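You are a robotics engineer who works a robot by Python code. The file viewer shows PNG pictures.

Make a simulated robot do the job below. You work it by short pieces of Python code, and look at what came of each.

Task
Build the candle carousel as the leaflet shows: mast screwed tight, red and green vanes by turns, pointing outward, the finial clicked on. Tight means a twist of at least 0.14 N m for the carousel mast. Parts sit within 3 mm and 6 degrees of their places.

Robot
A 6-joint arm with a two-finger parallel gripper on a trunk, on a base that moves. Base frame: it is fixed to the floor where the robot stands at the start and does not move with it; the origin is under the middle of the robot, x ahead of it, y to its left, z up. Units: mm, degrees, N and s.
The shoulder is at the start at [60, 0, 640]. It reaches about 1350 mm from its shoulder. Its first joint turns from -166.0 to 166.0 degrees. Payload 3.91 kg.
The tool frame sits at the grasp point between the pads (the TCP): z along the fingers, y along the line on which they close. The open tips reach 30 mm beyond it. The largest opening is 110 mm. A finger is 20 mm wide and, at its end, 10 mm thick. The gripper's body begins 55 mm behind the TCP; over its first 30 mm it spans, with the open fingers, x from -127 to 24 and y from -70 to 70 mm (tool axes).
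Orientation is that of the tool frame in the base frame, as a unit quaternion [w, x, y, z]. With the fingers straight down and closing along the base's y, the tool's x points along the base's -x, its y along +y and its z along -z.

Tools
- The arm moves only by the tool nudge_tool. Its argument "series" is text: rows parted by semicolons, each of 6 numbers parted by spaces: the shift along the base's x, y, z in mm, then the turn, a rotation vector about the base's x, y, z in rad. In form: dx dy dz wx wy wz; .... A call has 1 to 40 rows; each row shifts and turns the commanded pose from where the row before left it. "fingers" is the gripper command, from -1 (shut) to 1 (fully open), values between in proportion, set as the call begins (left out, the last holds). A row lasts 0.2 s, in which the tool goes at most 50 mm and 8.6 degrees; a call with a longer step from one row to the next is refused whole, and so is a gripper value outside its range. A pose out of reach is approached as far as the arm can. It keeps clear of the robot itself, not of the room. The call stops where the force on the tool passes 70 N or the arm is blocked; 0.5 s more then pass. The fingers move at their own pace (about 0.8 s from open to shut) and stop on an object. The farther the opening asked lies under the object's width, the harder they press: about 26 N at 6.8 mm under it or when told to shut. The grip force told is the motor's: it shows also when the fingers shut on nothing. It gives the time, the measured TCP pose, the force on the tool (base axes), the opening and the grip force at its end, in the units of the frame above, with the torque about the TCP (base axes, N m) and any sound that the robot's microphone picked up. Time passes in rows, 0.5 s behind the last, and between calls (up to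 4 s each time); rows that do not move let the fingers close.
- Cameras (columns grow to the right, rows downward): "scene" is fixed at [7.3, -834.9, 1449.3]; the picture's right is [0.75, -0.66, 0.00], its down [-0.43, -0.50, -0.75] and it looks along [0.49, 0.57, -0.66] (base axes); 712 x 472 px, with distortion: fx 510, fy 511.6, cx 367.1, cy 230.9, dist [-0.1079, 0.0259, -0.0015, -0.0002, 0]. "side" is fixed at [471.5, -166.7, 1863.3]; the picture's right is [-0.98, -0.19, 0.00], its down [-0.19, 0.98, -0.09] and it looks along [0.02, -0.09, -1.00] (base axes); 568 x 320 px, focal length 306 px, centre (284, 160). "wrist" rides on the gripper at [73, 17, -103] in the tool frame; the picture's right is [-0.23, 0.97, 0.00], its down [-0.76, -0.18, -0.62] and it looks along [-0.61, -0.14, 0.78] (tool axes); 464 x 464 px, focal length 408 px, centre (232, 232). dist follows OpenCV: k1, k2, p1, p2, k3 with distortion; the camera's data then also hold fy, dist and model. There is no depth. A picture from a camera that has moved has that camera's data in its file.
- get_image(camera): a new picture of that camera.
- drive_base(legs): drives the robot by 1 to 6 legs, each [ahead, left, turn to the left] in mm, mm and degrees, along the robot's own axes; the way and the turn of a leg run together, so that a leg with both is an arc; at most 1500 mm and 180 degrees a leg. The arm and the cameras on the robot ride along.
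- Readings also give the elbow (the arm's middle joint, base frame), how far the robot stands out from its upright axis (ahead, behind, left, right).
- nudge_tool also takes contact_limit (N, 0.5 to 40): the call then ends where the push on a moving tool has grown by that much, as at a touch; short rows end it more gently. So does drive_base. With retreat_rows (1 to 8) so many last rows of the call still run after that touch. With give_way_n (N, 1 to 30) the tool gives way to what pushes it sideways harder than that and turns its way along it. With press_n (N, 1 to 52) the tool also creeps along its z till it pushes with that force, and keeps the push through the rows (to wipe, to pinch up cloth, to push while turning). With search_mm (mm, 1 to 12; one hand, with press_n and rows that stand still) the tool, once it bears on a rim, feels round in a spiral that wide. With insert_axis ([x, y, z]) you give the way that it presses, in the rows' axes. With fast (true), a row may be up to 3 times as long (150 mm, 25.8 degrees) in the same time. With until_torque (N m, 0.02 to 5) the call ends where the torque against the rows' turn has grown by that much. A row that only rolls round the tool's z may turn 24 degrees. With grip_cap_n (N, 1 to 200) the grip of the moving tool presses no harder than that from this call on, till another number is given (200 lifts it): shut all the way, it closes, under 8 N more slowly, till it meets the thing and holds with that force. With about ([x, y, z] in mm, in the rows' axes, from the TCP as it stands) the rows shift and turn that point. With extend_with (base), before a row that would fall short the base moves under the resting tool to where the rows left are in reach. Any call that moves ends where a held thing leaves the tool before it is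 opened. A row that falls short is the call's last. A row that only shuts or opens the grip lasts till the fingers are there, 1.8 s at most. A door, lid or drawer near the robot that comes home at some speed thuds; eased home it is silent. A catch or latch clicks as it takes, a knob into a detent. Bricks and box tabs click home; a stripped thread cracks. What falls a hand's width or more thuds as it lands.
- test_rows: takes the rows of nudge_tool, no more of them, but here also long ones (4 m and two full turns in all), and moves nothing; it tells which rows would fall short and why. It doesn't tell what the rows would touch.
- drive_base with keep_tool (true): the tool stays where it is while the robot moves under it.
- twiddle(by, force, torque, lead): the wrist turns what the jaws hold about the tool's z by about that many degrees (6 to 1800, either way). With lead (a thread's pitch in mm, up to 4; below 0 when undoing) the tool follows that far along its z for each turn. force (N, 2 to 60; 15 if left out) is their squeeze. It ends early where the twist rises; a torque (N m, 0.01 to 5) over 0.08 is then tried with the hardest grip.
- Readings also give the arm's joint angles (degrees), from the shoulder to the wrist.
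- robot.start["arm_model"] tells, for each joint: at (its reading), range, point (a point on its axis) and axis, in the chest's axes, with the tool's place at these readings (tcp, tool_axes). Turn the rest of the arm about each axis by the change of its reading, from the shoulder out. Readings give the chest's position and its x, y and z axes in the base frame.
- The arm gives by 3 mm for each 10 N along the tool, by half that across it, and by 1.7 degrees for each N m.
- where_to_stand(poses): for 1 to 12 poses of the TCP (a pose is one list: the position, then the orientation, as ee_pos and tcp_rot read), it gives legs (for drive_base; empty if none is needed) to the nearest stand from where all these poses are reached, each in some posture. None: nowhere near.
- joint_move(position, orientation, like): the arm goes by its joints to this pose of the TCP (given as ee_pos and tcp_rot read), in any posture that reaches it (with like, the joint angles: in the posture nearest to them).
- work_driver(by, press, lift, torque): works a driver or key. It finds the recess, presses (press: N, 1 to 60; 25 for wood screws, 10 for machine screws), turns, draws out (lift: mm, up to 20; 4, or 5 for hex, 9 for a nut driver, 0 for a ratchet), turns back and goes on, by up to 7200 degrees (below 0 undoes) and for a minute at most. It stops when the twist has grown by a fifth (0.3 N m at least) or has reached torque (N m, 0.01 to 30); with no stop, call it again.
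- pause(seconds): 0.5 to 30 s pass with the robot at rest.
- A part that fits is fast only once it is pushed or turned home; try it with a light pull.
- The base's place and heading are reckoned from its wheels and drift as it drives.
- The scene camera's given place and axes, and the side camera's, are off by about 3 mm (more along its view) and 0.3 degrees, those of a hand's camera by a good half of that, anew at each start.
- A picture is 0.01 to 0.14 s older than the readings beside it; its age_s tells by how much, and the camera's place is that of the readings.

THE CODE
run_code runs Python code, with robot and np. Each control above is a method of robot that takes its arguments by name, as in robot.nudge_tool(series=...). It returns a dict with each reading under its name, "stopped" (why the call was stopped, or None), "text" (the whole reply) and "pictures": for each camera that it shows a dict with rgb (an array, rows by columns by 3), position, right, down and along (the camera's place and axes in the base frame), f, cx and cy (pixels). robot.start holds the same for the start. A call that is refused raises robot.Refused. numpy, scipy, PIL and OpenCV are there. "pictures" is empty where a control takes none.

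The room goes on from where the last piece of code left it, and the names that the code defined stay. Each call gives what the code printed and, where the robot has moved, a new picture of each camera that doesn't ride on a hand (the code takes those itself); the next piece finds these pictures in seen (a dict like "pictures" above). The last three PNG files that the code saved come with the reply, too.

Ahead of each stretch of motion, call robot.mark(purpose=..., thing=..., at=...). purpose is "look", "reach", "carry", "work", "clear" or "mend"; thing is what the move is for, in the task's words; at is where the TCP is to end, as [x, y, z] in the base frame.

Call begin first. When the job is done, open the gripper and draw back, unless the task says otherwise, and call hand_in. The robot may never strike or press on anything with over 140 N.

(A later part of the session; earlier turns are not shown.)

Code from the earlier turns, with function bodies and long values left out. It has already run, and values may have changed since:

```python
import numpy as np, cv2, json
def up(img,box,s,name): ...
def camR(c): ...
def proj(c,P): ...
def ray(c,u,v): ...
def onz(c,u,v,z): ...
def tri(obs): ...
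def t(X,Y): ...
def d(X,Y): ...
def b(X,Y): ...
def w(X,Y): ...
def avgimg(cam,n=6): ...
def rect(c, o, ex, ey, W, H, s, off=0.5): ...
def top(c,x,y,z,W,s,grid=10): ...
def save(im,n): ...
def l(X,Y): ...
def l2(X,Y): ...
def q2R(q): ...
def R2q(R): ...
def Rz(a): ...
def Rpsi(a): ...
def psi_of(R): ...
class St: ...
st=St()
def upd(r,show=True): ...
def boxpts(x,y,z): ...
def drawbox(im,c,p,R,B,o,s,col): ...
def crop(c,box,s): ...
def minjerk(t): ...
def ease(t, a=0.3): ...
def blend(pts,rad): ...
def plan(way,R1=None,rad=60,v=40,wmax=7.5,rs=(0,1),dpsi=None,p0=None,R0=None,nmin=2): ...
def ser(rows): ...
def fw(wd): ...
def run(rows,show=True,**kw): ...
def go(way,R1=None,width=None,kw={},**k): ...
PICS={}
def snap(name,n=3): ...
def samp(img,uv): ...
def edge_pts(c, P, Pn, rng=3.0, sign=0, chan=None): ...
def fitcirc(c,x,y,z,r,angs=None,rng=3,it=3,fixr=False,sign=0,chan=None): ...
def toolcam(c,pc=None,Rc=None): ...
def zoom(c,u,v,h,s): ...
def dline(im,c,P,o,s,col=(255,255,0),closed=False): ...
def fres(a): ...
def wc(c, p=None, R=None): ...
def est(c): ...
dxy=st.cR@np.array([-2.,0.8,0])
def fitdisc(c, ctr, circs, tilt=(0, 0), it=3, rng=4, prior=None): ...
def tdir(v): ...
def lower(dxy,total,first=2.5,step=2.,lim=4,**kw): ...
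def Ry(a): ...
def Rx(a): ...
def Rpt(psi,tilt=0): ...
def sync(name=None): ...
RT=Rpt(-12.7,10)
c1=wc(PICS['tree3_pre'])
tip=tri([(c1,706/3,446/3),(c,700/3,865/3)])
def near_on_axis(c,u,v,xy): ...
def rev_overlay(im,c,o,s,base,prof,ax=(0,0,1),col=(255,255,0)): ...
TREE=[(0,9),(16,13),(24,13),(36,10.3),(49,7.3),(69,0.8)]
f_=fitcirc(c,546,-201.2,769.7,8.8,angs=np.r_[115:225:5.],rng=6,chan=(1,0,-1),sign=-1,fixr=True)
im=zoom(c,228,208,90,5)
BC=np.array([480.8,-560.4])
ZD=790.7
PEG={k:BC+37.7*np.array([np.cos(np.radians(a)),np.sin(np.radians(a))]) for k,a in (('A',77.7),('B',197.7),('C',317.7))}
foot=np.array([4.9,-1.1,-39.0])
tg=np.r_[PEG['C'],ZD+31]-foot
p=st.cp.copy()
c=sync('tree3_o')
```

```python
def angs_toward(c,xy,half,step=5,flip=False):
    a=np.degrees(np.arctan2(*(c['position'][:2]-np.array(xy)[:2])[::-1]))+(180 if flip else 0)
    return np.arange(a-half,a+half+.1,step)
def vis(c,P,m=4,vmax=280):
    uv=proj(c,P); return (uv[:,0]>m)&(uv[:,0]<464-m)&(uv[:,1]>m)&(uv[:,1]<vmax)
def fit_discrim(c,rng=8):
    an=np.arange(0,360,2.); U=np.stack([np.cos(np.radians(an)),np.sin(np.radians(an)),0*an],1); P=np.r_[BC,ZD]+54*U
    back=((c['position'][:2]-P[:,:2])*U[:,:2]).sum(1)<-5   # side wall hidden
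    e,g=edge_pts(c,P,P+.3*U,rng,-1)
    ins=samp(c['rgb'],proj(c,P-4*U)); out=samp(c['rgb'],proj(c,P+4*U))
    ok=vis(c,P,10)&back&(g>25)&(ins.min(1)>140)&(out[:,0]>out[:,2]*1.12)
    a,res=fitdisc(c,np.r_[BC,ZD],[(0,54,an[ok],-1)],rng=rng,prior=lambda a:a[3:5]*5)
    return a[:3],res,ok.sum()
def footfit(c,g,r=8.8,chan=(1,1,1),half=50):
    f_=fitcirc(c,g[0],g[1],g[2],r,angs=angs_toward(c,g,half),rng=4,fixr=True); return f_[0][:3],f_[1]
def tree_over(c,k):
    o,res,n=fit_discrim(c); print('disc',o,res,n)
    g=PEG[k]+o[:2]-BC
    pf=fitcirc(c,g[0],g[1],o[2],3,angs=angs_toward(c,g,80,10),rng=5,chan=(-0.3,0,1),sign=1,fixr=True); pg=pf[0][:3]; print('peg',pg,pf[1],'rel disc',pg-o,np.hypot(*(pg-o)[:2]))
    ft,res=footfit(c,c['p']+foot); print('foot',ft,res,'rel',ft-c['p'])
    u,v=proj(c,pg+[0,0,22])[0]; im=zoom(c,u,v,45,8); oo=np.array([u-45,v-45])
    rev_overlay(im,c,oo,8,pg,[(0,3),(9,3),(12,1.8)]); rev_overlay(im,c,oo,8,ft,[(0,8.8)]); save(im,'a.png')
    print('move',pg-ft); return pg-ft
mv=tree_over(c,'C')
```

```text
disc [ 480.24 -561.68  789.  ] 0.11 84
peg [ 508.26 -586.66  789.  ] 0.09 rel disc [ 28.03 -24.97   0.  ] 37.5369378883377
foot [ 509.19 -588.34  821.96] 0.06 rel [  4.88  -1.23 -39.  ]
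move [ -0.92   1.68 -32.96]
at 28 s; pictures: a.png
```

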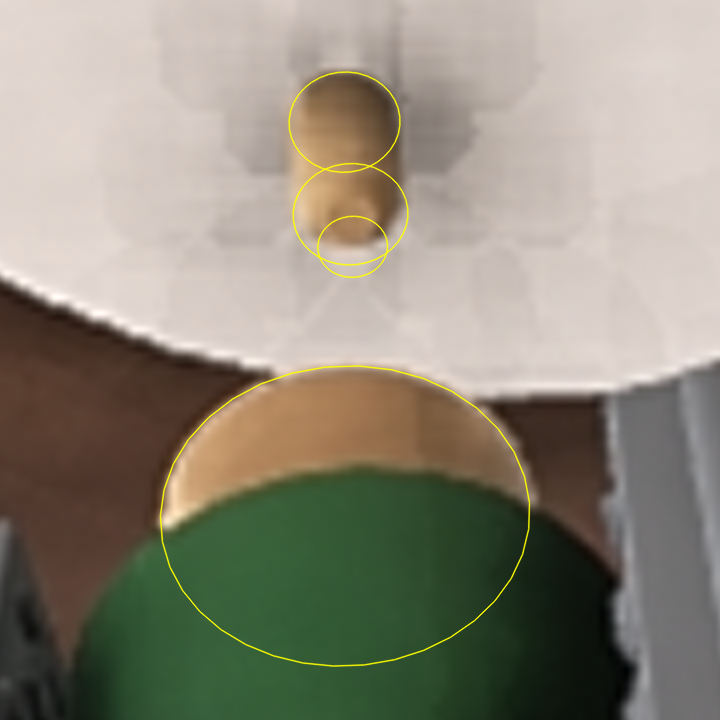

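```python
go([st.cp+[mv[0],mv[1],-19]],v=15)
c=sync('tree3_n')
o,res,n=fit_discrim(c); print(o,res,n)
ft,res=footfit(c,c['p']+foot,9); print(ft,res,ft-c['p'])
PEGREL={'C':np.array([28.03,-24.97,0])}
for k,a in (('A',120),('B',240)): PEGREL[k]=Rz(a)@PEGREL['C']
print(o+PEGREL['C']-ft)
save(zoom(c,228,140,60,6),'a.png')
```

```text
t 29.4 p [ 503.6 -585.1  842.1] psi -12.79 z [0.1702, -0.0371, -0.9847] F [-0.3, -0.8, 0.4] T [-0.03, -0.01, -0.01] w 25.5 gf 26.2 stop None | cmd-p [-0.22 -0.32 -0.14] J [54.7, 13.0, 0.0, 98.8, 7.8, 60.8, -45.3]
    ["joints allow a turn about the tool's z of: [210.0, -120.0]"]
[ 480.83 -561.4   789.63] 0.1 72
[ 508.75 -585.46  803.27] 0.19 [  5.35  -1.23 -39.  ]
[  0.12  -0.91 -13.64]
at 29 s; pictures: scene, side, a.png
```

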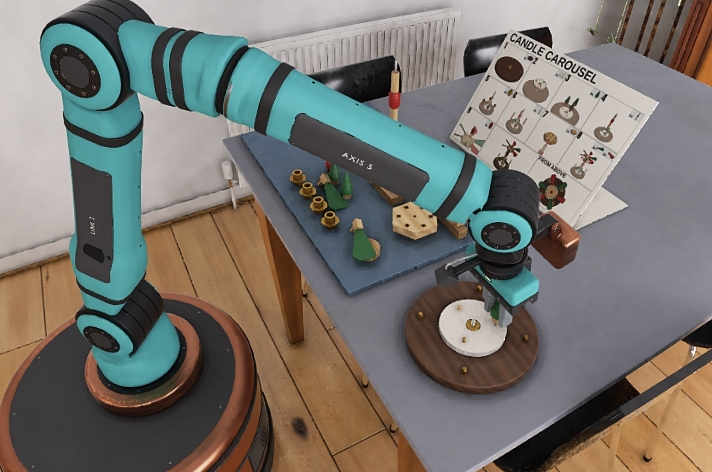

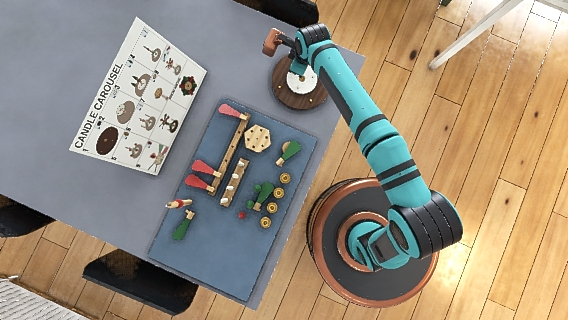

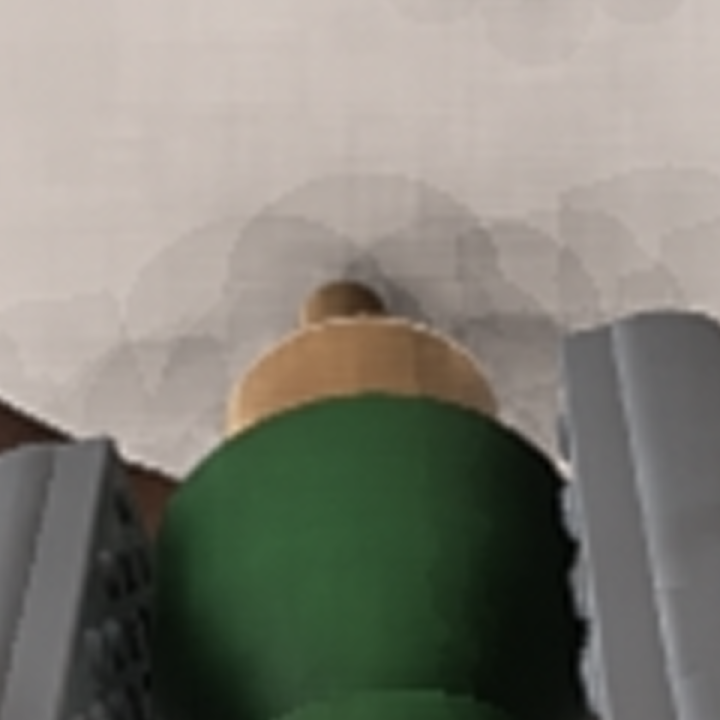

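```python
r=lower([0.2,-0.8],16,first=1,step=2.5,lim=5)
c=sync('tree3_d'); o,res,n=fit_discrim(c); print(o,res,n, 'foot above disc',(c['p']+foot-o)[2])
save(crop(c,(0,0,464,330),2),'a.png')
```

```text
t 31.0 p [ 504.3 -583.8  837.3] psi -12.79 z [0.1702, -0.0371, -0.9847] F [1.3, 0.7, 0.1] T [-0.02, -0.02, 0.04] w 25.5 gf 26.6 stop stopped in row 5: the force on the tool changed by as much as was asked; the commanded pose now lies on the row's line, as far along as the tool got | cmd-p [ -0.7   -1.23 -11.03] J [54.8, 13.0, 0.0, 99.2, 7.9, 60.3, -45.4]
    ["joints allow a turn about the tool's z of: [210.0, -120.0]", "stopped in row 5: the force on the tool changed by as much as was asked; the commanded pose now lies on the row's line, as far along as the tool got"]
[ 481.14 -560.84  789.85] 0.1 70 foot above disc 8.725657987694944
at 31 s; pictures: scene, side, a.png
```

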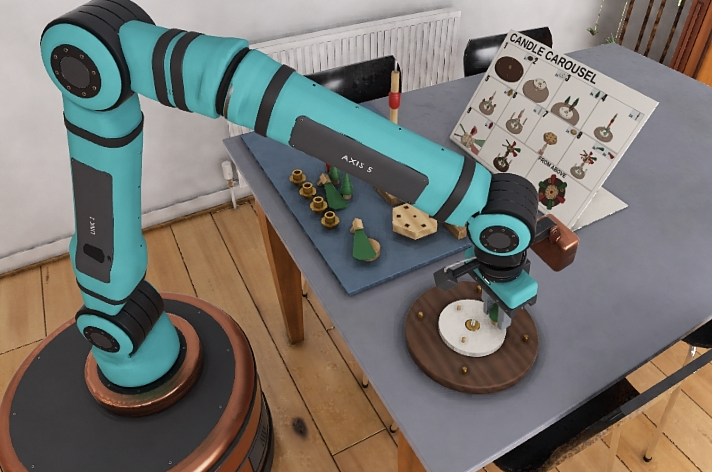

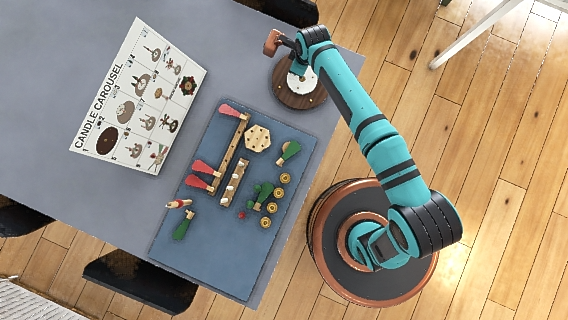

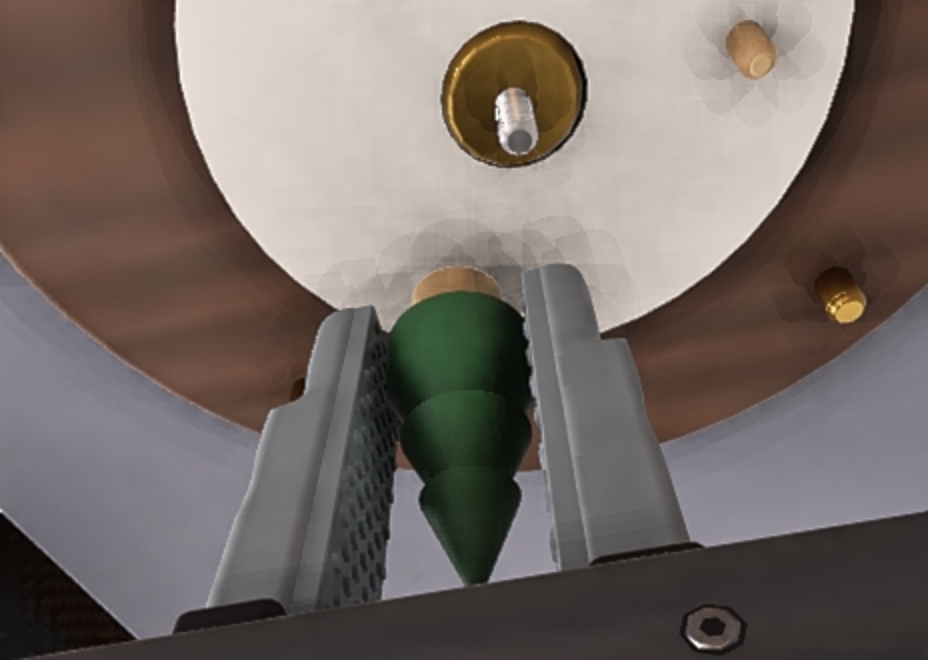

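```python
for k in ('tree3_o','tree3_n','tree3_d'):
    c=wc(PICS[k]); o,res,n=fit_discrim(c)
    f_=fitcirc(c,*(c['p']+foot),9,angs=angs_toward(c,c['p']+foot,55),rng=3,fixr=True,chan=(0.3,0,-1) if k!='tree3_o' else (1,0,0),sign=-1); ft=f_[0][:3]
    print(k,'tcp',c['p'],'ee',PICS[k]['p'],'disc-tcp',o-c['p'],'foot',ft-c['p'],f_[1],'off',o+PEGREL['C']-ft, 'tilt',(c['R'][:,2]*1000).round(1))
    if k=='tree3_d':
        g=o+PEGREL['A']; pf=fitcirc(c,*g,3,angs=angs_toward(c,g,80,10),rng=5,chan=(-0.3,0,1),sign=1,fixr=True); print(pf[0][:3]-o,PEGREL['A'])
        print(fitcirc(c,*o,12.06,rng=3,sign=1,angs=angs_toward(c,o,70))[0]-np.r_[o,0])
```

```text
tree3_o tcp [ 504.3  -587.1   860.96] ee [ 504.9 -587.2  861.1] disc-tcp [-24.06  25.42 -71.96] foot [  4.71  -0.5  -39.  ] 0.16 off [ -0.75   0.95 -32.96] tilt [ 169.2  -37.2 -984.9]
tree3_n tcp [ 503.4  -584.23  842.27] ee [ 503.6 -585.1  842.1] disc-tcp [-22.57  22.83 -52.64] foot [  5.55  -1.41 -39.  ] 0.07 off [ -0.08  -0.73 -13.64] tilt [ 169.3  -37.5 -984.8]
tree3_d tcp [ 503.28 -584.01  837.58] ee [ 504.3 -583.8  837.3] disc-tcp [-22.14  23.17 -47.73] foot [  5.56  -1.35 -39.  ] 0.05 off [ 0.33 -0.46 -8.73] tilt [ 170.   -36.3 -984.8]
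[ 7.8  36.64  0.  ] [ 7.61 36.76  0.  ]
[-0.2   0.06  0.   12.08]
at 31 s; pictures: none, as the robot has not moved
```

```python
r=lower([0.6,-0.5],13,first=0.3,step=2.2,lim=12)
c=sync('tree3_e'); o,res,n=fit_discrim(c); print(o,res,n, 'foot above disc',(c['p']+foot-o)[2],'off',o+PEGREL['C']-c['p']-[5.55,-1.4,-39])
save(crop(c,(0,0,464,330),2),'a.png')
```

```text
t 32.8 p [ 504.3 -585.4  829.5] psi -12.79 z [0.1722, -0.0373, -0.9844] F [0.1, 0.4, 11.1] T [0.04, -0.03, 0.03] w 25.5 gf 25.7 stop None | cmd-p [-0.42  0.89 -4.92] J [54.7, 13.4, 0.0, 99.7, 8.0, 59.4, -45.5]
    ["joints allow a turn about the tool's z of: [210.0, -120.0]"]
[ 480.26 -561.9   790.  ] 0.12 72 foot above disc 0.04724320214972977 off [-0.69 -0.17 -0.05]
at 33 s; pictures: scene, side, a.png
```

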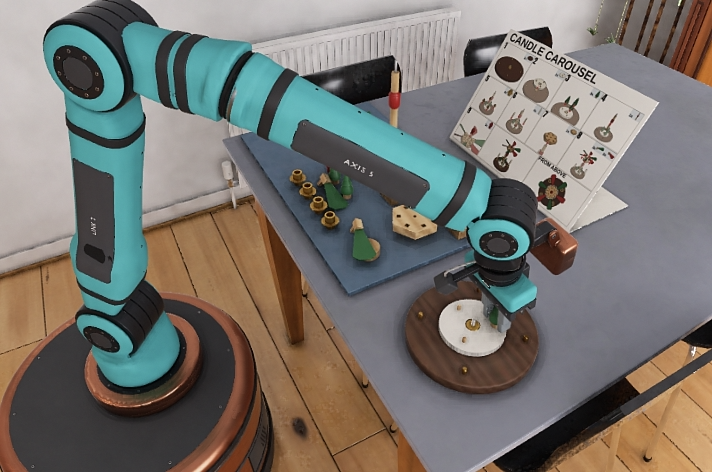

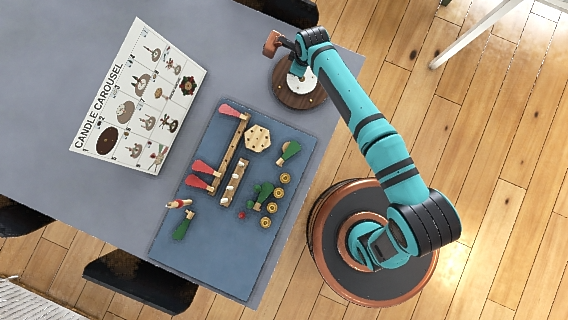

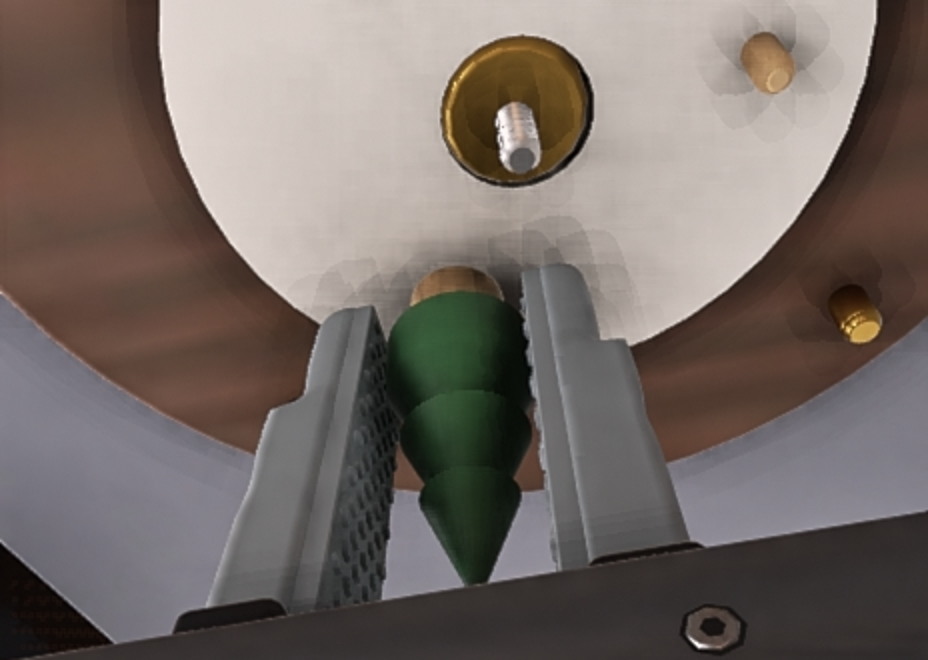

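```python
c=wc(PICS['tree3_at']); c1=wc(PICS['tree3_pre'])
fr=np.array([np.cos(np.radians(-12.7)),np.sin(np.radians(-12.7)),0]); lf=np.array([-fr[1],fr[0],0])
T2=np.array([560.8,-142.8,770]);T1=T2+59.5*lf
for nm,a,b_ in (('a',(882,183),(937,329)),('b',(817,127),(846,262))):
    q,e=tri([(c1,a[0]/3,a[1]/3),(c,b_[0]/3,b_[1]/3)]); print(nm,q,e,'rel T2',(q-T2)@fr,(q-T2)@lf)
for z in (778,784,790):
    q=onz(c1,1341/3,50/3,z); print(z,q,(q-T2)@fr,(q-T2)@lf)
    q=onz(c1,1392/3,57/3,z); print(z,q,(q-T2)@fr,(q-T2)@lf)
# g3 block corners
for nm,a,b_ in (('ten tip top L',(334,75),(108,208)),('ten tip top R',(378,78),(181,211)),('blk',(373,139),(175,335)),('blk2',(363,200),(154,455)),('blk3',(377,265),(198,508)),('blk4',(391,205),(215,405)),('tenroot',(322,131),(88,324))):
    q,e=tri([(c1,a[0]/3,a[1]/3),(c,b_[0]/3,b_[1]/3)]); print(nm,q,e)
```

```text
a [ 545.32 -166.04  770.34] [[-0.4, 0.1], [0.5, -0.2]] rel T2 -9.989382579406586 -26.072496267723963
b [ 531.84 -172.66  771.12] [[-0.4, 0.1], [0.6, -0.1]] rel T2 -21.69081411511193 -35.496304751965326
778 [555.63 -94.28 778.  ] -15.715255354408487 46.19622942357261
778 [560.17 -87.22 778.  ] -12.834829455834091 54.0856295992151
784 [553.35 -96.35 784.  ] -17.481423079466335 43.67901868536142
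784 [557.77 -89.48 784.  ] -14.682199728548778 51.34600751757602
790 [551.07 -98.41 790.  ] -19.24759080452418 41.16180794715022
790 [555.36 -91.75 790.  ] -16.529570001263572 48.606385435936915
ten tip top L [ 489.82 -239.86  772.64] [[-0.1, -0.1], [0.2, 0.1]]
ten tip top R [ 493.48 -233.75  772.18] [[0.2, 0.1], [-0.4, -0.1]]
blk [ 499.01 -235.02  787.15] [[0.1, 0.0], [-0.2, -0.0]]
blk2 [ 503.61 -237.36  800.18] [[-0.8, -0.4], [1.3, 0.4]]
blk3 [ 514.13 -243.75  793.21] [[-0.4, -0.2], [0.7, 0.2]]
blk4 [ 509.01 -239.64  783.49] [[-0.3, -0.1], [0.4, 0.1]]
tenroot [ 494.39 -241.63  787.06] [[-0.4, -0.2], [0.7, 0.2]]
at 33 s; pictures: none, as the robot has not moved
```

```python
LOG=[]
def release(width,unload=0.):
    run([[0,0,unload,0,0,0]],fingers=fw(width),show=False)
def hop(tg,R1,top,rad=(50,45),width=None,rs=(0.15,0.85),**k):
    p=st.cp.copy()
    return go([[p[0],p[1],top],[tg[0],tg[1],top],tg],R1,width=width,rad=list(rad),rs=rs,**k)
def look(name):
    c0=snap(name); c=wc(c0); c['w']=c0['w']; c['err']=c['p']-st.cp; LOG.append((name,st.cp.copy(),c['p'].copy(),st.p.copy())); print(name,'tcp',c['p'],'est-cmd',c['err']); return c
robot.mark(purpose='clear',thing='tree',at=[504,-585,890])
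st.cp=np.array([504.0,-584.9,824.8])
release(44,4.0)
Gt=np.r_[T2[:2],787.]-0.5*fr; tg=Gt-22*RT[:,2]
robot.mark(purpose='reach',thing='tree',at=tg.round().tolist())
hop(tg+[0,0,22],RT,925)
c=look('tree2_pre')
for z in (769,770,771): print(fitcirc(c,T2[0],T2[1],z+14,13,angs=angs_toward(c,T2,70),rng=5,chan=(-1,2,-1),sign=-1)[:2])
im=zoom(c,228,170,110,4); rev_overlay(im,c,np.array([118,60]),4,T2,[(0,9),(14,13),(22,13),(34,10.5),(47,7.5),(65,0.8)]); save(im,'a.png')
```

```text
t 37.7 p [ 556.4 -141.8  832.2] psi -12.79 z [0.1722, -0.0373, -0.9844] F [0.1, -0.1, -0.2] T [0.02, 0.02, -0.02] w 43.4 gf 0.1 stop None | cmd-p [ 0.19 -0.05 -1.53] J [16.2, -7.8, 0.0, 123.8, 0.9, 53.7, -3.8]
    ["joints allow a turn about the tool's z of: [170.0, -170.0]"]
tree2_pre tcp [ 556.16 -140.91  831.79] est-cmd [-0.43  0.94  1.12]
(array([ 561.11, -143.02,  783.  ,   13.35]), np.float64(0.07))
(array([ 560.46, -142.72,  784.  ,   13.24]), np.float64(0.06))
(array([ 559.73, -142.41,  785.  ,   13.08]), np.float64(0.06))
at 38 s; pictures: scene, side, a.png
```

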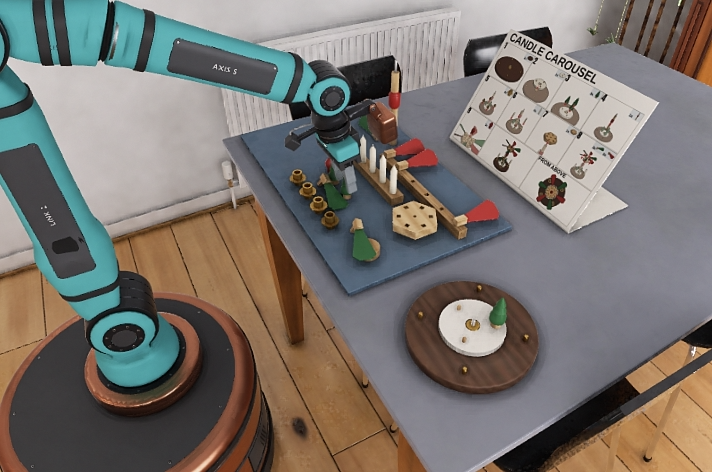

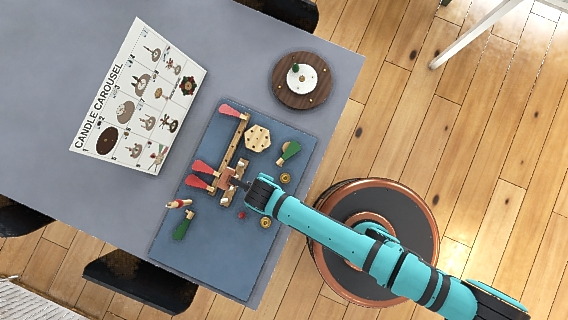

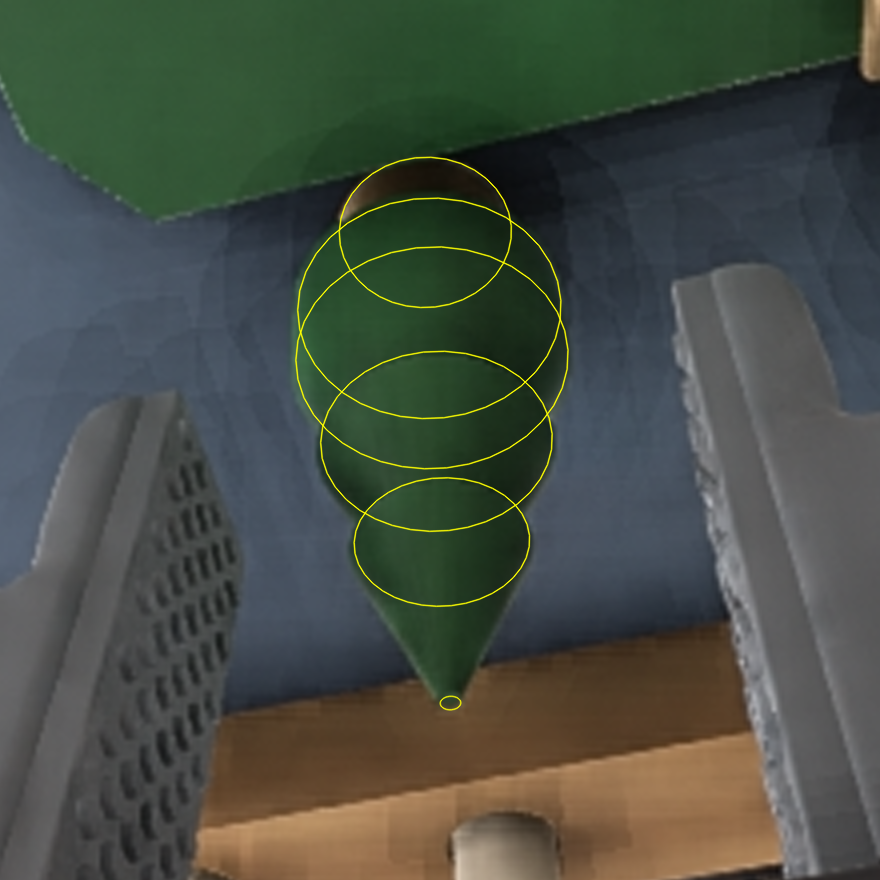

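```python
def treefoot(c,g):
    # locate by the lower rim of the band (z 14 above foot), green edge
    f_=fitcirc(c,g[0],g[1],g[2]+13.5,13.2,angs=angs_toward(c,g,45),rng=4,chan=(-1,2,-1),sign=-1,fixr=True); return f_[0][:3]-[0,0,13.5],f_[1]
def pick_tree(T,name,dz=-22.8):
    go([st.cp+np.r_[T,0][:3]*0+[dxy[0],dxy[1],dz]],v=15)
    c=look(name+'_at'); ft,res=treefoot(c,T); rel=ft-c['p']; print('rel front,left,z',rel@fr,rel@lf,rel[2],res)
    if abs(rel@lf)>1.3: return None
    run([[0]*6],fingers=-1)
    c=look(name+'_g'); ft,res=treefoot(c,T); rel=ft-c['p']; print('rel front,left,z',rel@fr,rel@lf,rel[2],res)
    return rel
print('check on tree 3',treefoot(wc(PICS['tree3_g']),np.array([547,-201,769.7]))[0]-wc(PICS['tree3_g'])['p'])
dxy=[0.2,-0.4]
T2=np.array([560.8,-142.9,769.8])
foot=pick_tree(T2,'tree2')
if foot is not None and 24<st.r['width']<27:
    BC=np.array([480.6,-561.3]);ZD=790.
    tg=np.r_[BC,ZD+16]+PEGREL['A']-foot
    robot.mark(purpose='carry',thing='tree',at=(tg-[0,0,16]).round().tolist())
    hop(tg,RT,915,rad=(55,45))
    c=look('tree2_o'); save(crop(c,(0,0,464,330),2),'a.png')
```

```text
check on tree 3 [  5.13  -1.09 -39.03]
t 38.9 p [ 556.8 -142.1  807.4] psi -12.90 z [0.1702, -0.0373, -0.9847] F [0.5, -0.5, 0.4] T [0.0, -0.03, -0.01] w 43.4 gf 0.1 stop None | cmd-p [-0.01 -0.15  0.47] J [16.2, -6.8, 0.0, 125.5, 0.9, 51.0, -3.8]
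    ["joints allow a turn about the tool's z of: [170.0, -170.0]"]
tree2_at tcp [ 556.56 -141.1   807.44] est-cmd [-0.22  1.15 -0.43]
rel front,left,z 4.202247182315475 -0.24510165404745302 -37.63865991825196 0.09
t 39.6 p [ 556.3 -142.2  807.2] psi -12.79 z [0.1702, -0.0371, -0.9847] F [0.3, 0.4, 0.6] T [0.03, 0.01, 0.04] w 25.7 gf 26.0 stop None | cmd-p [ 0.49 -0.05  0.67] J [16.2, -6.8, 0.0, 125.5, 0.9, 51.0, -3.9]
    ['mean force: [-0.06, 0.25, -0.13]', "joints allow a turn about the tool's z of: [170.0, -170.0]"]
tree2_g tcp [ 556.09 -141.21  807.26] est-cmd [-0.69  1.04 -0.61]
rel front,left,z 4.473997417941054 0.08424687413578752 -37.456381463488015 0.09
t 43.2 p [ 482.7 -524.1  842.3] psi -12.79 z [0.1702, -0.0371, -0.9847] F [-0.6, 0.0, -1.0] T [-0.03, 0.0, -0.03] w 25.7 gf 25.9 stop None | cmd-p [1.13 0.46 1.16] J [53.0, 7.4, 0.0, 106.0, 7.8, 58.9, -43.8]
    ["joints allow a turn about the tool's z of: [210.0, -120.0]"]
tree2_o tcp [ 482.92 -524.31  842.5 ] est-cmd [-0.91 -0.67 -0.96]
at 43 s; pictures: scene, side, a.png
```

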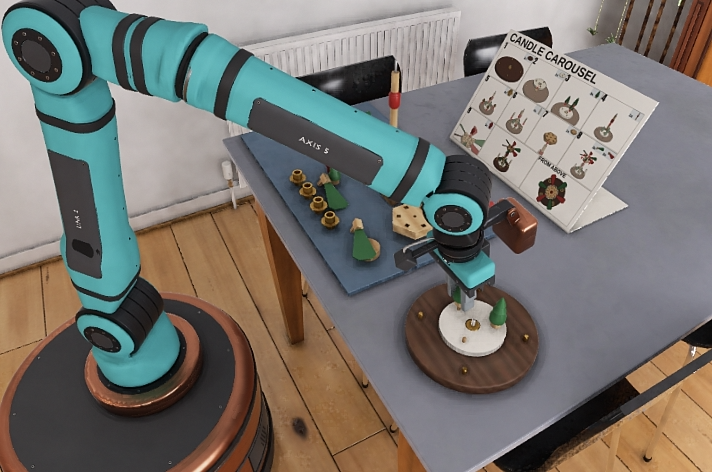

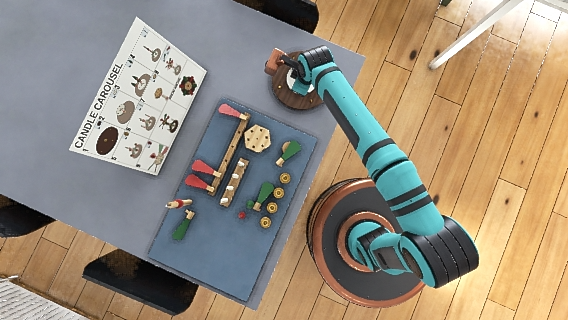

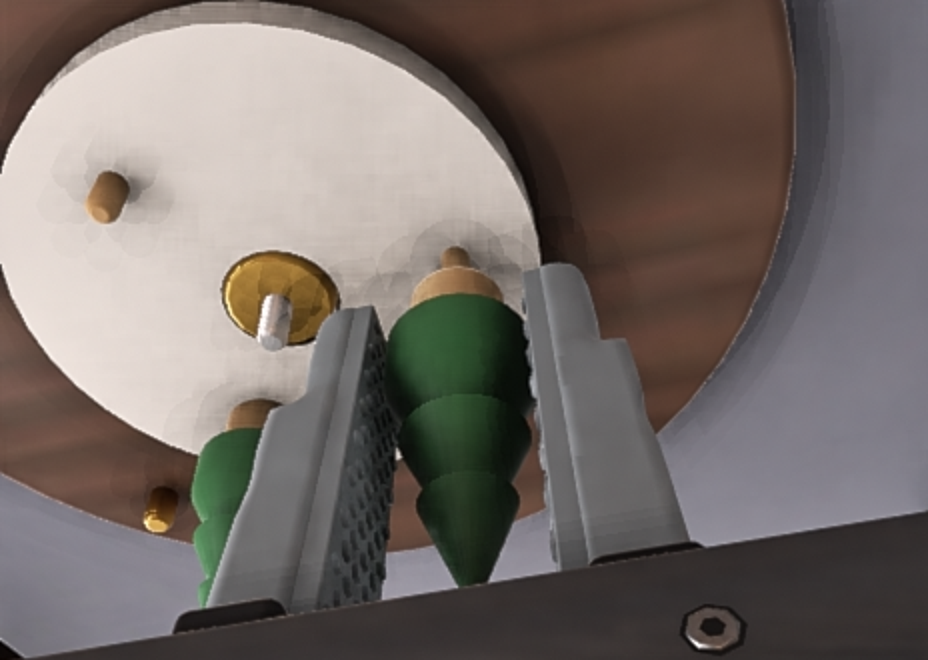

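```python
def fit_discrim(c,rng=5):
    an=np.arange(0,360,2.); U=np.stack([np.cos(np.radians(an)),np.sin(np.radians(an)),0*an],1); o=np.r_[BC,ZD]
    for it in range(2):
        P=o+54*U
        dd=((c['position'][:2]-P[:,:2])*U[:,:2]).sum(1)
        back=dd<-3
        ins=samp(c['rgb'],proj(c,P-3*U)); out=samp(c['rgb'],proj(c,P+4*U))
        e,g=edge_pts(c,P,P+.3*U,rng,-1)
        ok=vis(c,P,6)&(ins.min(1)>140)&((back&(g>20)&(out[:,0]>out[:,2]*1.12))|((dd>20)&(it>0)&(g>8)))
        a,res=fitdisc(c,o,[(0,54,an[ok],-1)],rng=rng,prior=lambda a:a[3:5]*5); o=a[:3]; rng=2.5
    return o,res,ok.sum()
def tree_off(c,k,foot):
    o,res,n=fit_discrim(c); g=o+PEGREL[k]
    pf=fitcirc(c,*g,3,angs=angs_toward(c,g,70,10),rng=4,chan=(-0.3,0,1),sign=1,fixr=True); pg=pf[0][:3]
    ft=fitcirc(c,*(c['p']+foot),9,angs=angs_toward(c,c['p']+foot,55),rng=3,fixr=True,chan=(0.3,0,-1),sign=-1)[0][:3]
    print('disc',o,res,n,'peg rel',pg-o,PEGREL[k],'foot rel',ft-c['p'],'\n off model',g-ft,'off direct',pg-ft)
    u,v=proj(c,pg+[0,0,10])[0]; im=zoom(c,u,v,35,8); oo=np.array([u-35,v-35])
    rev_overlay(im,c,oo,8,pg,[(0,3)]); rev_overlay(im,c,oo,8,ft,[(0,9)]); save(im,'a.png')
    return (g+pg)/2-ft
mv=tree_off(c,'A',foot)
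```

```text
disc [ 479.42 -561.15  790.5 ] 0.1 77 peg rel [ 7.57 36.43  0.  ] [ 7.61 36.76  0.  ] foot rel [  4.97  -0.92 -37.46] 
 off model [ -0.86   0.84 -14.54] off direct [ -0.9    0.51 -14.54]
at 43 s; pictures: a.png
```

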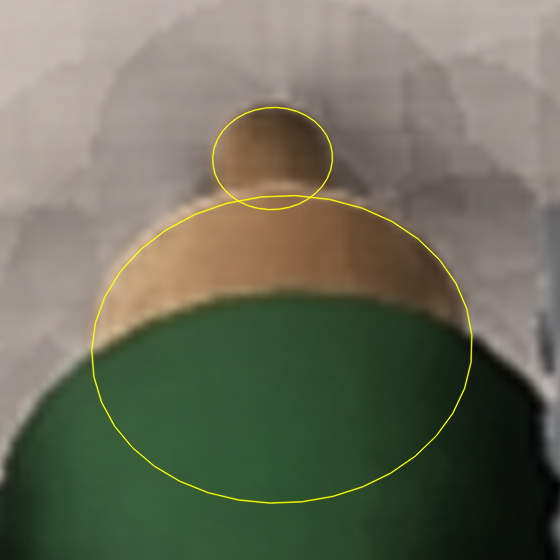

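```python
def lower(dxy,total,first=1.,step=2.5,lim=12,**kw):
    rows=[np.r_[dxy[0],dxy[1],-first,0,0,0]]; rem=total-first
    n=int(np.ceil(rem/step)); rows+= [[0,0,-rem/n,0,0,0]]*n
    r=run(rows,contact_limit=lim,**kw)
    if r['stopped']: st.cp[2]=st.p[2]
    return r
r=lower([-0.5,0.3],17.3)
c=look('tree2_e'); o,res,n=fit_discrim(c); print(o,res,n,'off',o+PEGREL['A']-c['p']-foot)
save(crop(c,(0,0,464,330),2),'a.png')
```

```text
t 45.2 p [ 484.1 -523.   827.5] psi -12.79 z [0.1702, -0.0371, -0.9847] F [0.1, 1.0, 2.1] T [-0.01, -0.04, 0.03] w 25.7 gf 26.4 stop None | cmd-p [-0.77 -0.34 -1.34] J [53.1, 7.9, 0.0, 107.0, 7.9, 57.5, -44.1]
    ["joints allow a turn about the tool's z of: [210.0, -120.0]"]
tree2_e tcp [ 484.03 -523.57  827.25] est-cmd [ 0.7  -0.23  1.09]
[ 480.88 -560.4   789.53] 0.11 72 off [ 0.08  0.84 -0.26]
at 45 s; pictures: scene, side, a.png
```

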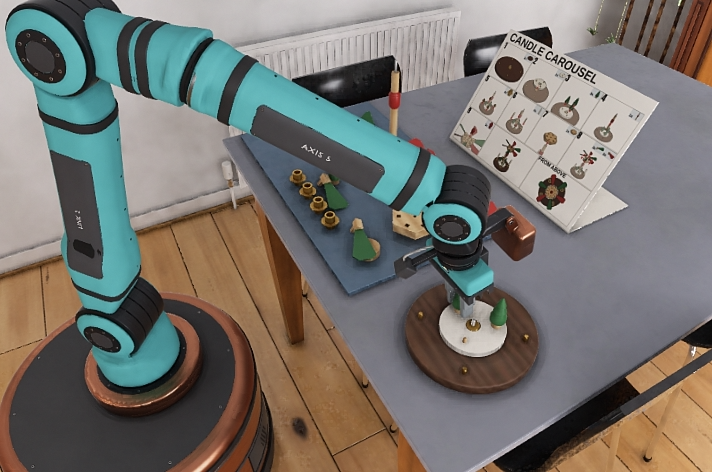

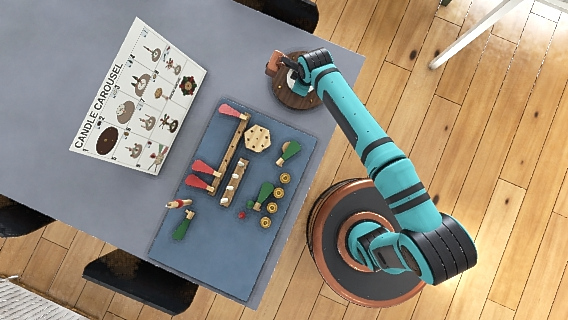

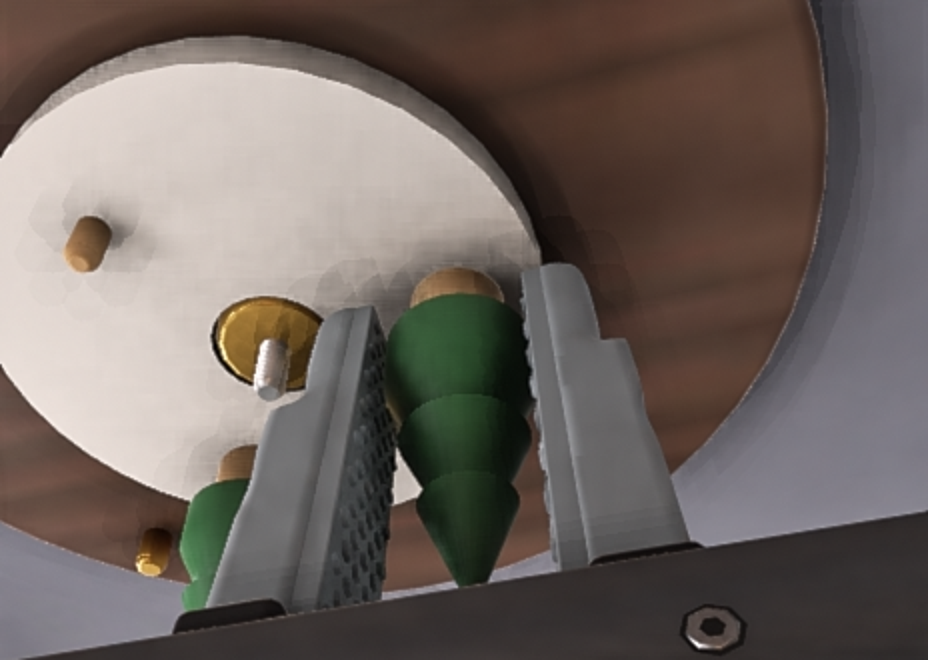

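```python
robot.mark(purpose='clear',thing='tree',at=[484,-523,890])
release(38,0.5)
T1=np.r_[(T2+59.3*lf)[:2],769.8]
Gt=np.r_[T1[:2],788.]+1.0*fr; tg=Gt-22*RT[:,2]
robot.mark(purpose='reach',thing='tree',at=tg.round().tolist())
hop(tg+[0,0,32],RT,928)
c=look('tree1_pre')
ft,res=treefoot(c,T1); print(T1,ft,res)
im=crop(c,(0,0,464,330),3); rev_overlay(im,c,np.array([0,0]),3,ft,[(0,9),(14,13),(22,13),(34,10.5),(47,7.5),(65,0.8)]); save(im,'a.png')
```

```text
t 50.6 p [573.2 -83.8 839.3] psi -12.90 z [0.1702, -0.0373, -0.9847] F [0.0, -0.1, 0.8] T [0.01, 0.03, 0.02] w 37.4 gf 0.1 stop None | cmd-p [-2.11 -0.63  2.37] J [9.0, -7.7, 0.0, 122.8, -0.6, 54.7, 4.1]
    ["joints allow a turn about the tool's z of: [160.0, -170.0]"]
tree1_pre tcp [572.56 -83.86 838.79] est-cmd [ 1.47  0.57 -2.87]
[573.84 -85.05 769.8 ] [574.17 -85.12 769.8 ] 0.18
at 51 s; pictures: scene, side, a.png
```

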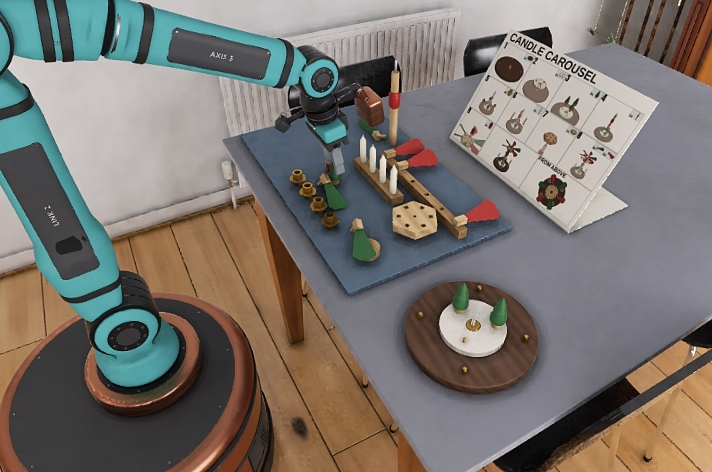

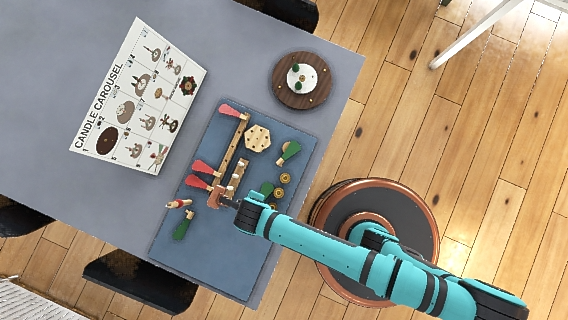

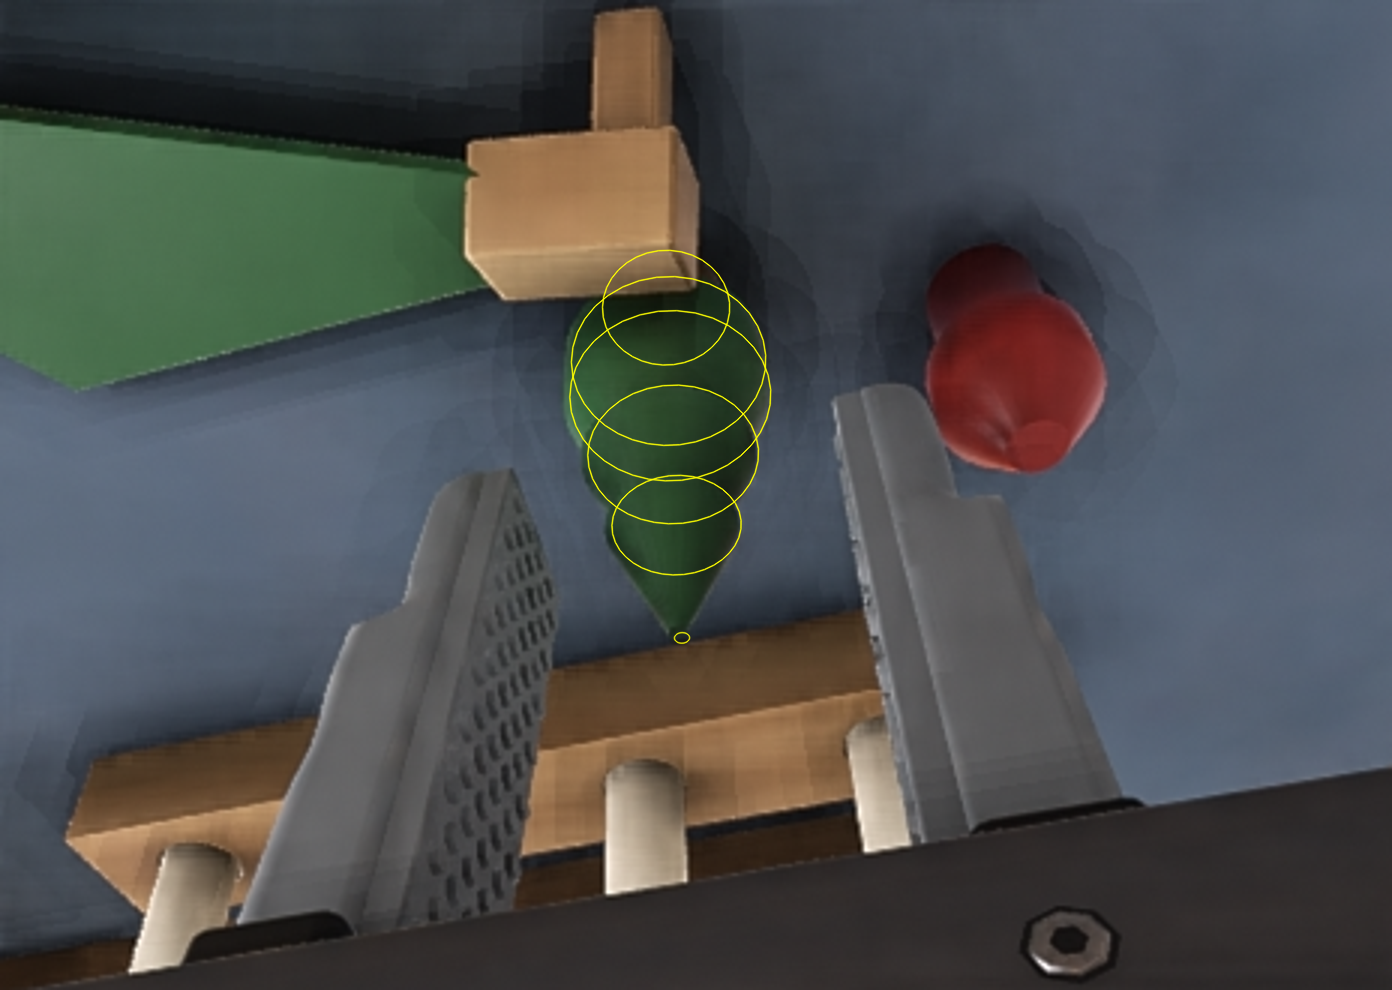

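```python
save(crop(PICS['tree1_pre'],(145,0,245,110),9),'a.png')
save(np.hstack([crop(PICS['tree3_pre'],(55,15,140,100),8),crop(PICS['tree3_at'],(0,60,74,176),6)[:680]]),'b.png')
save(crop(PICS['tree2_pre'],(100,0,400,130),4),'c.png')
```

```text
at 51 s; pictures: a.png, b.png, c.png
```

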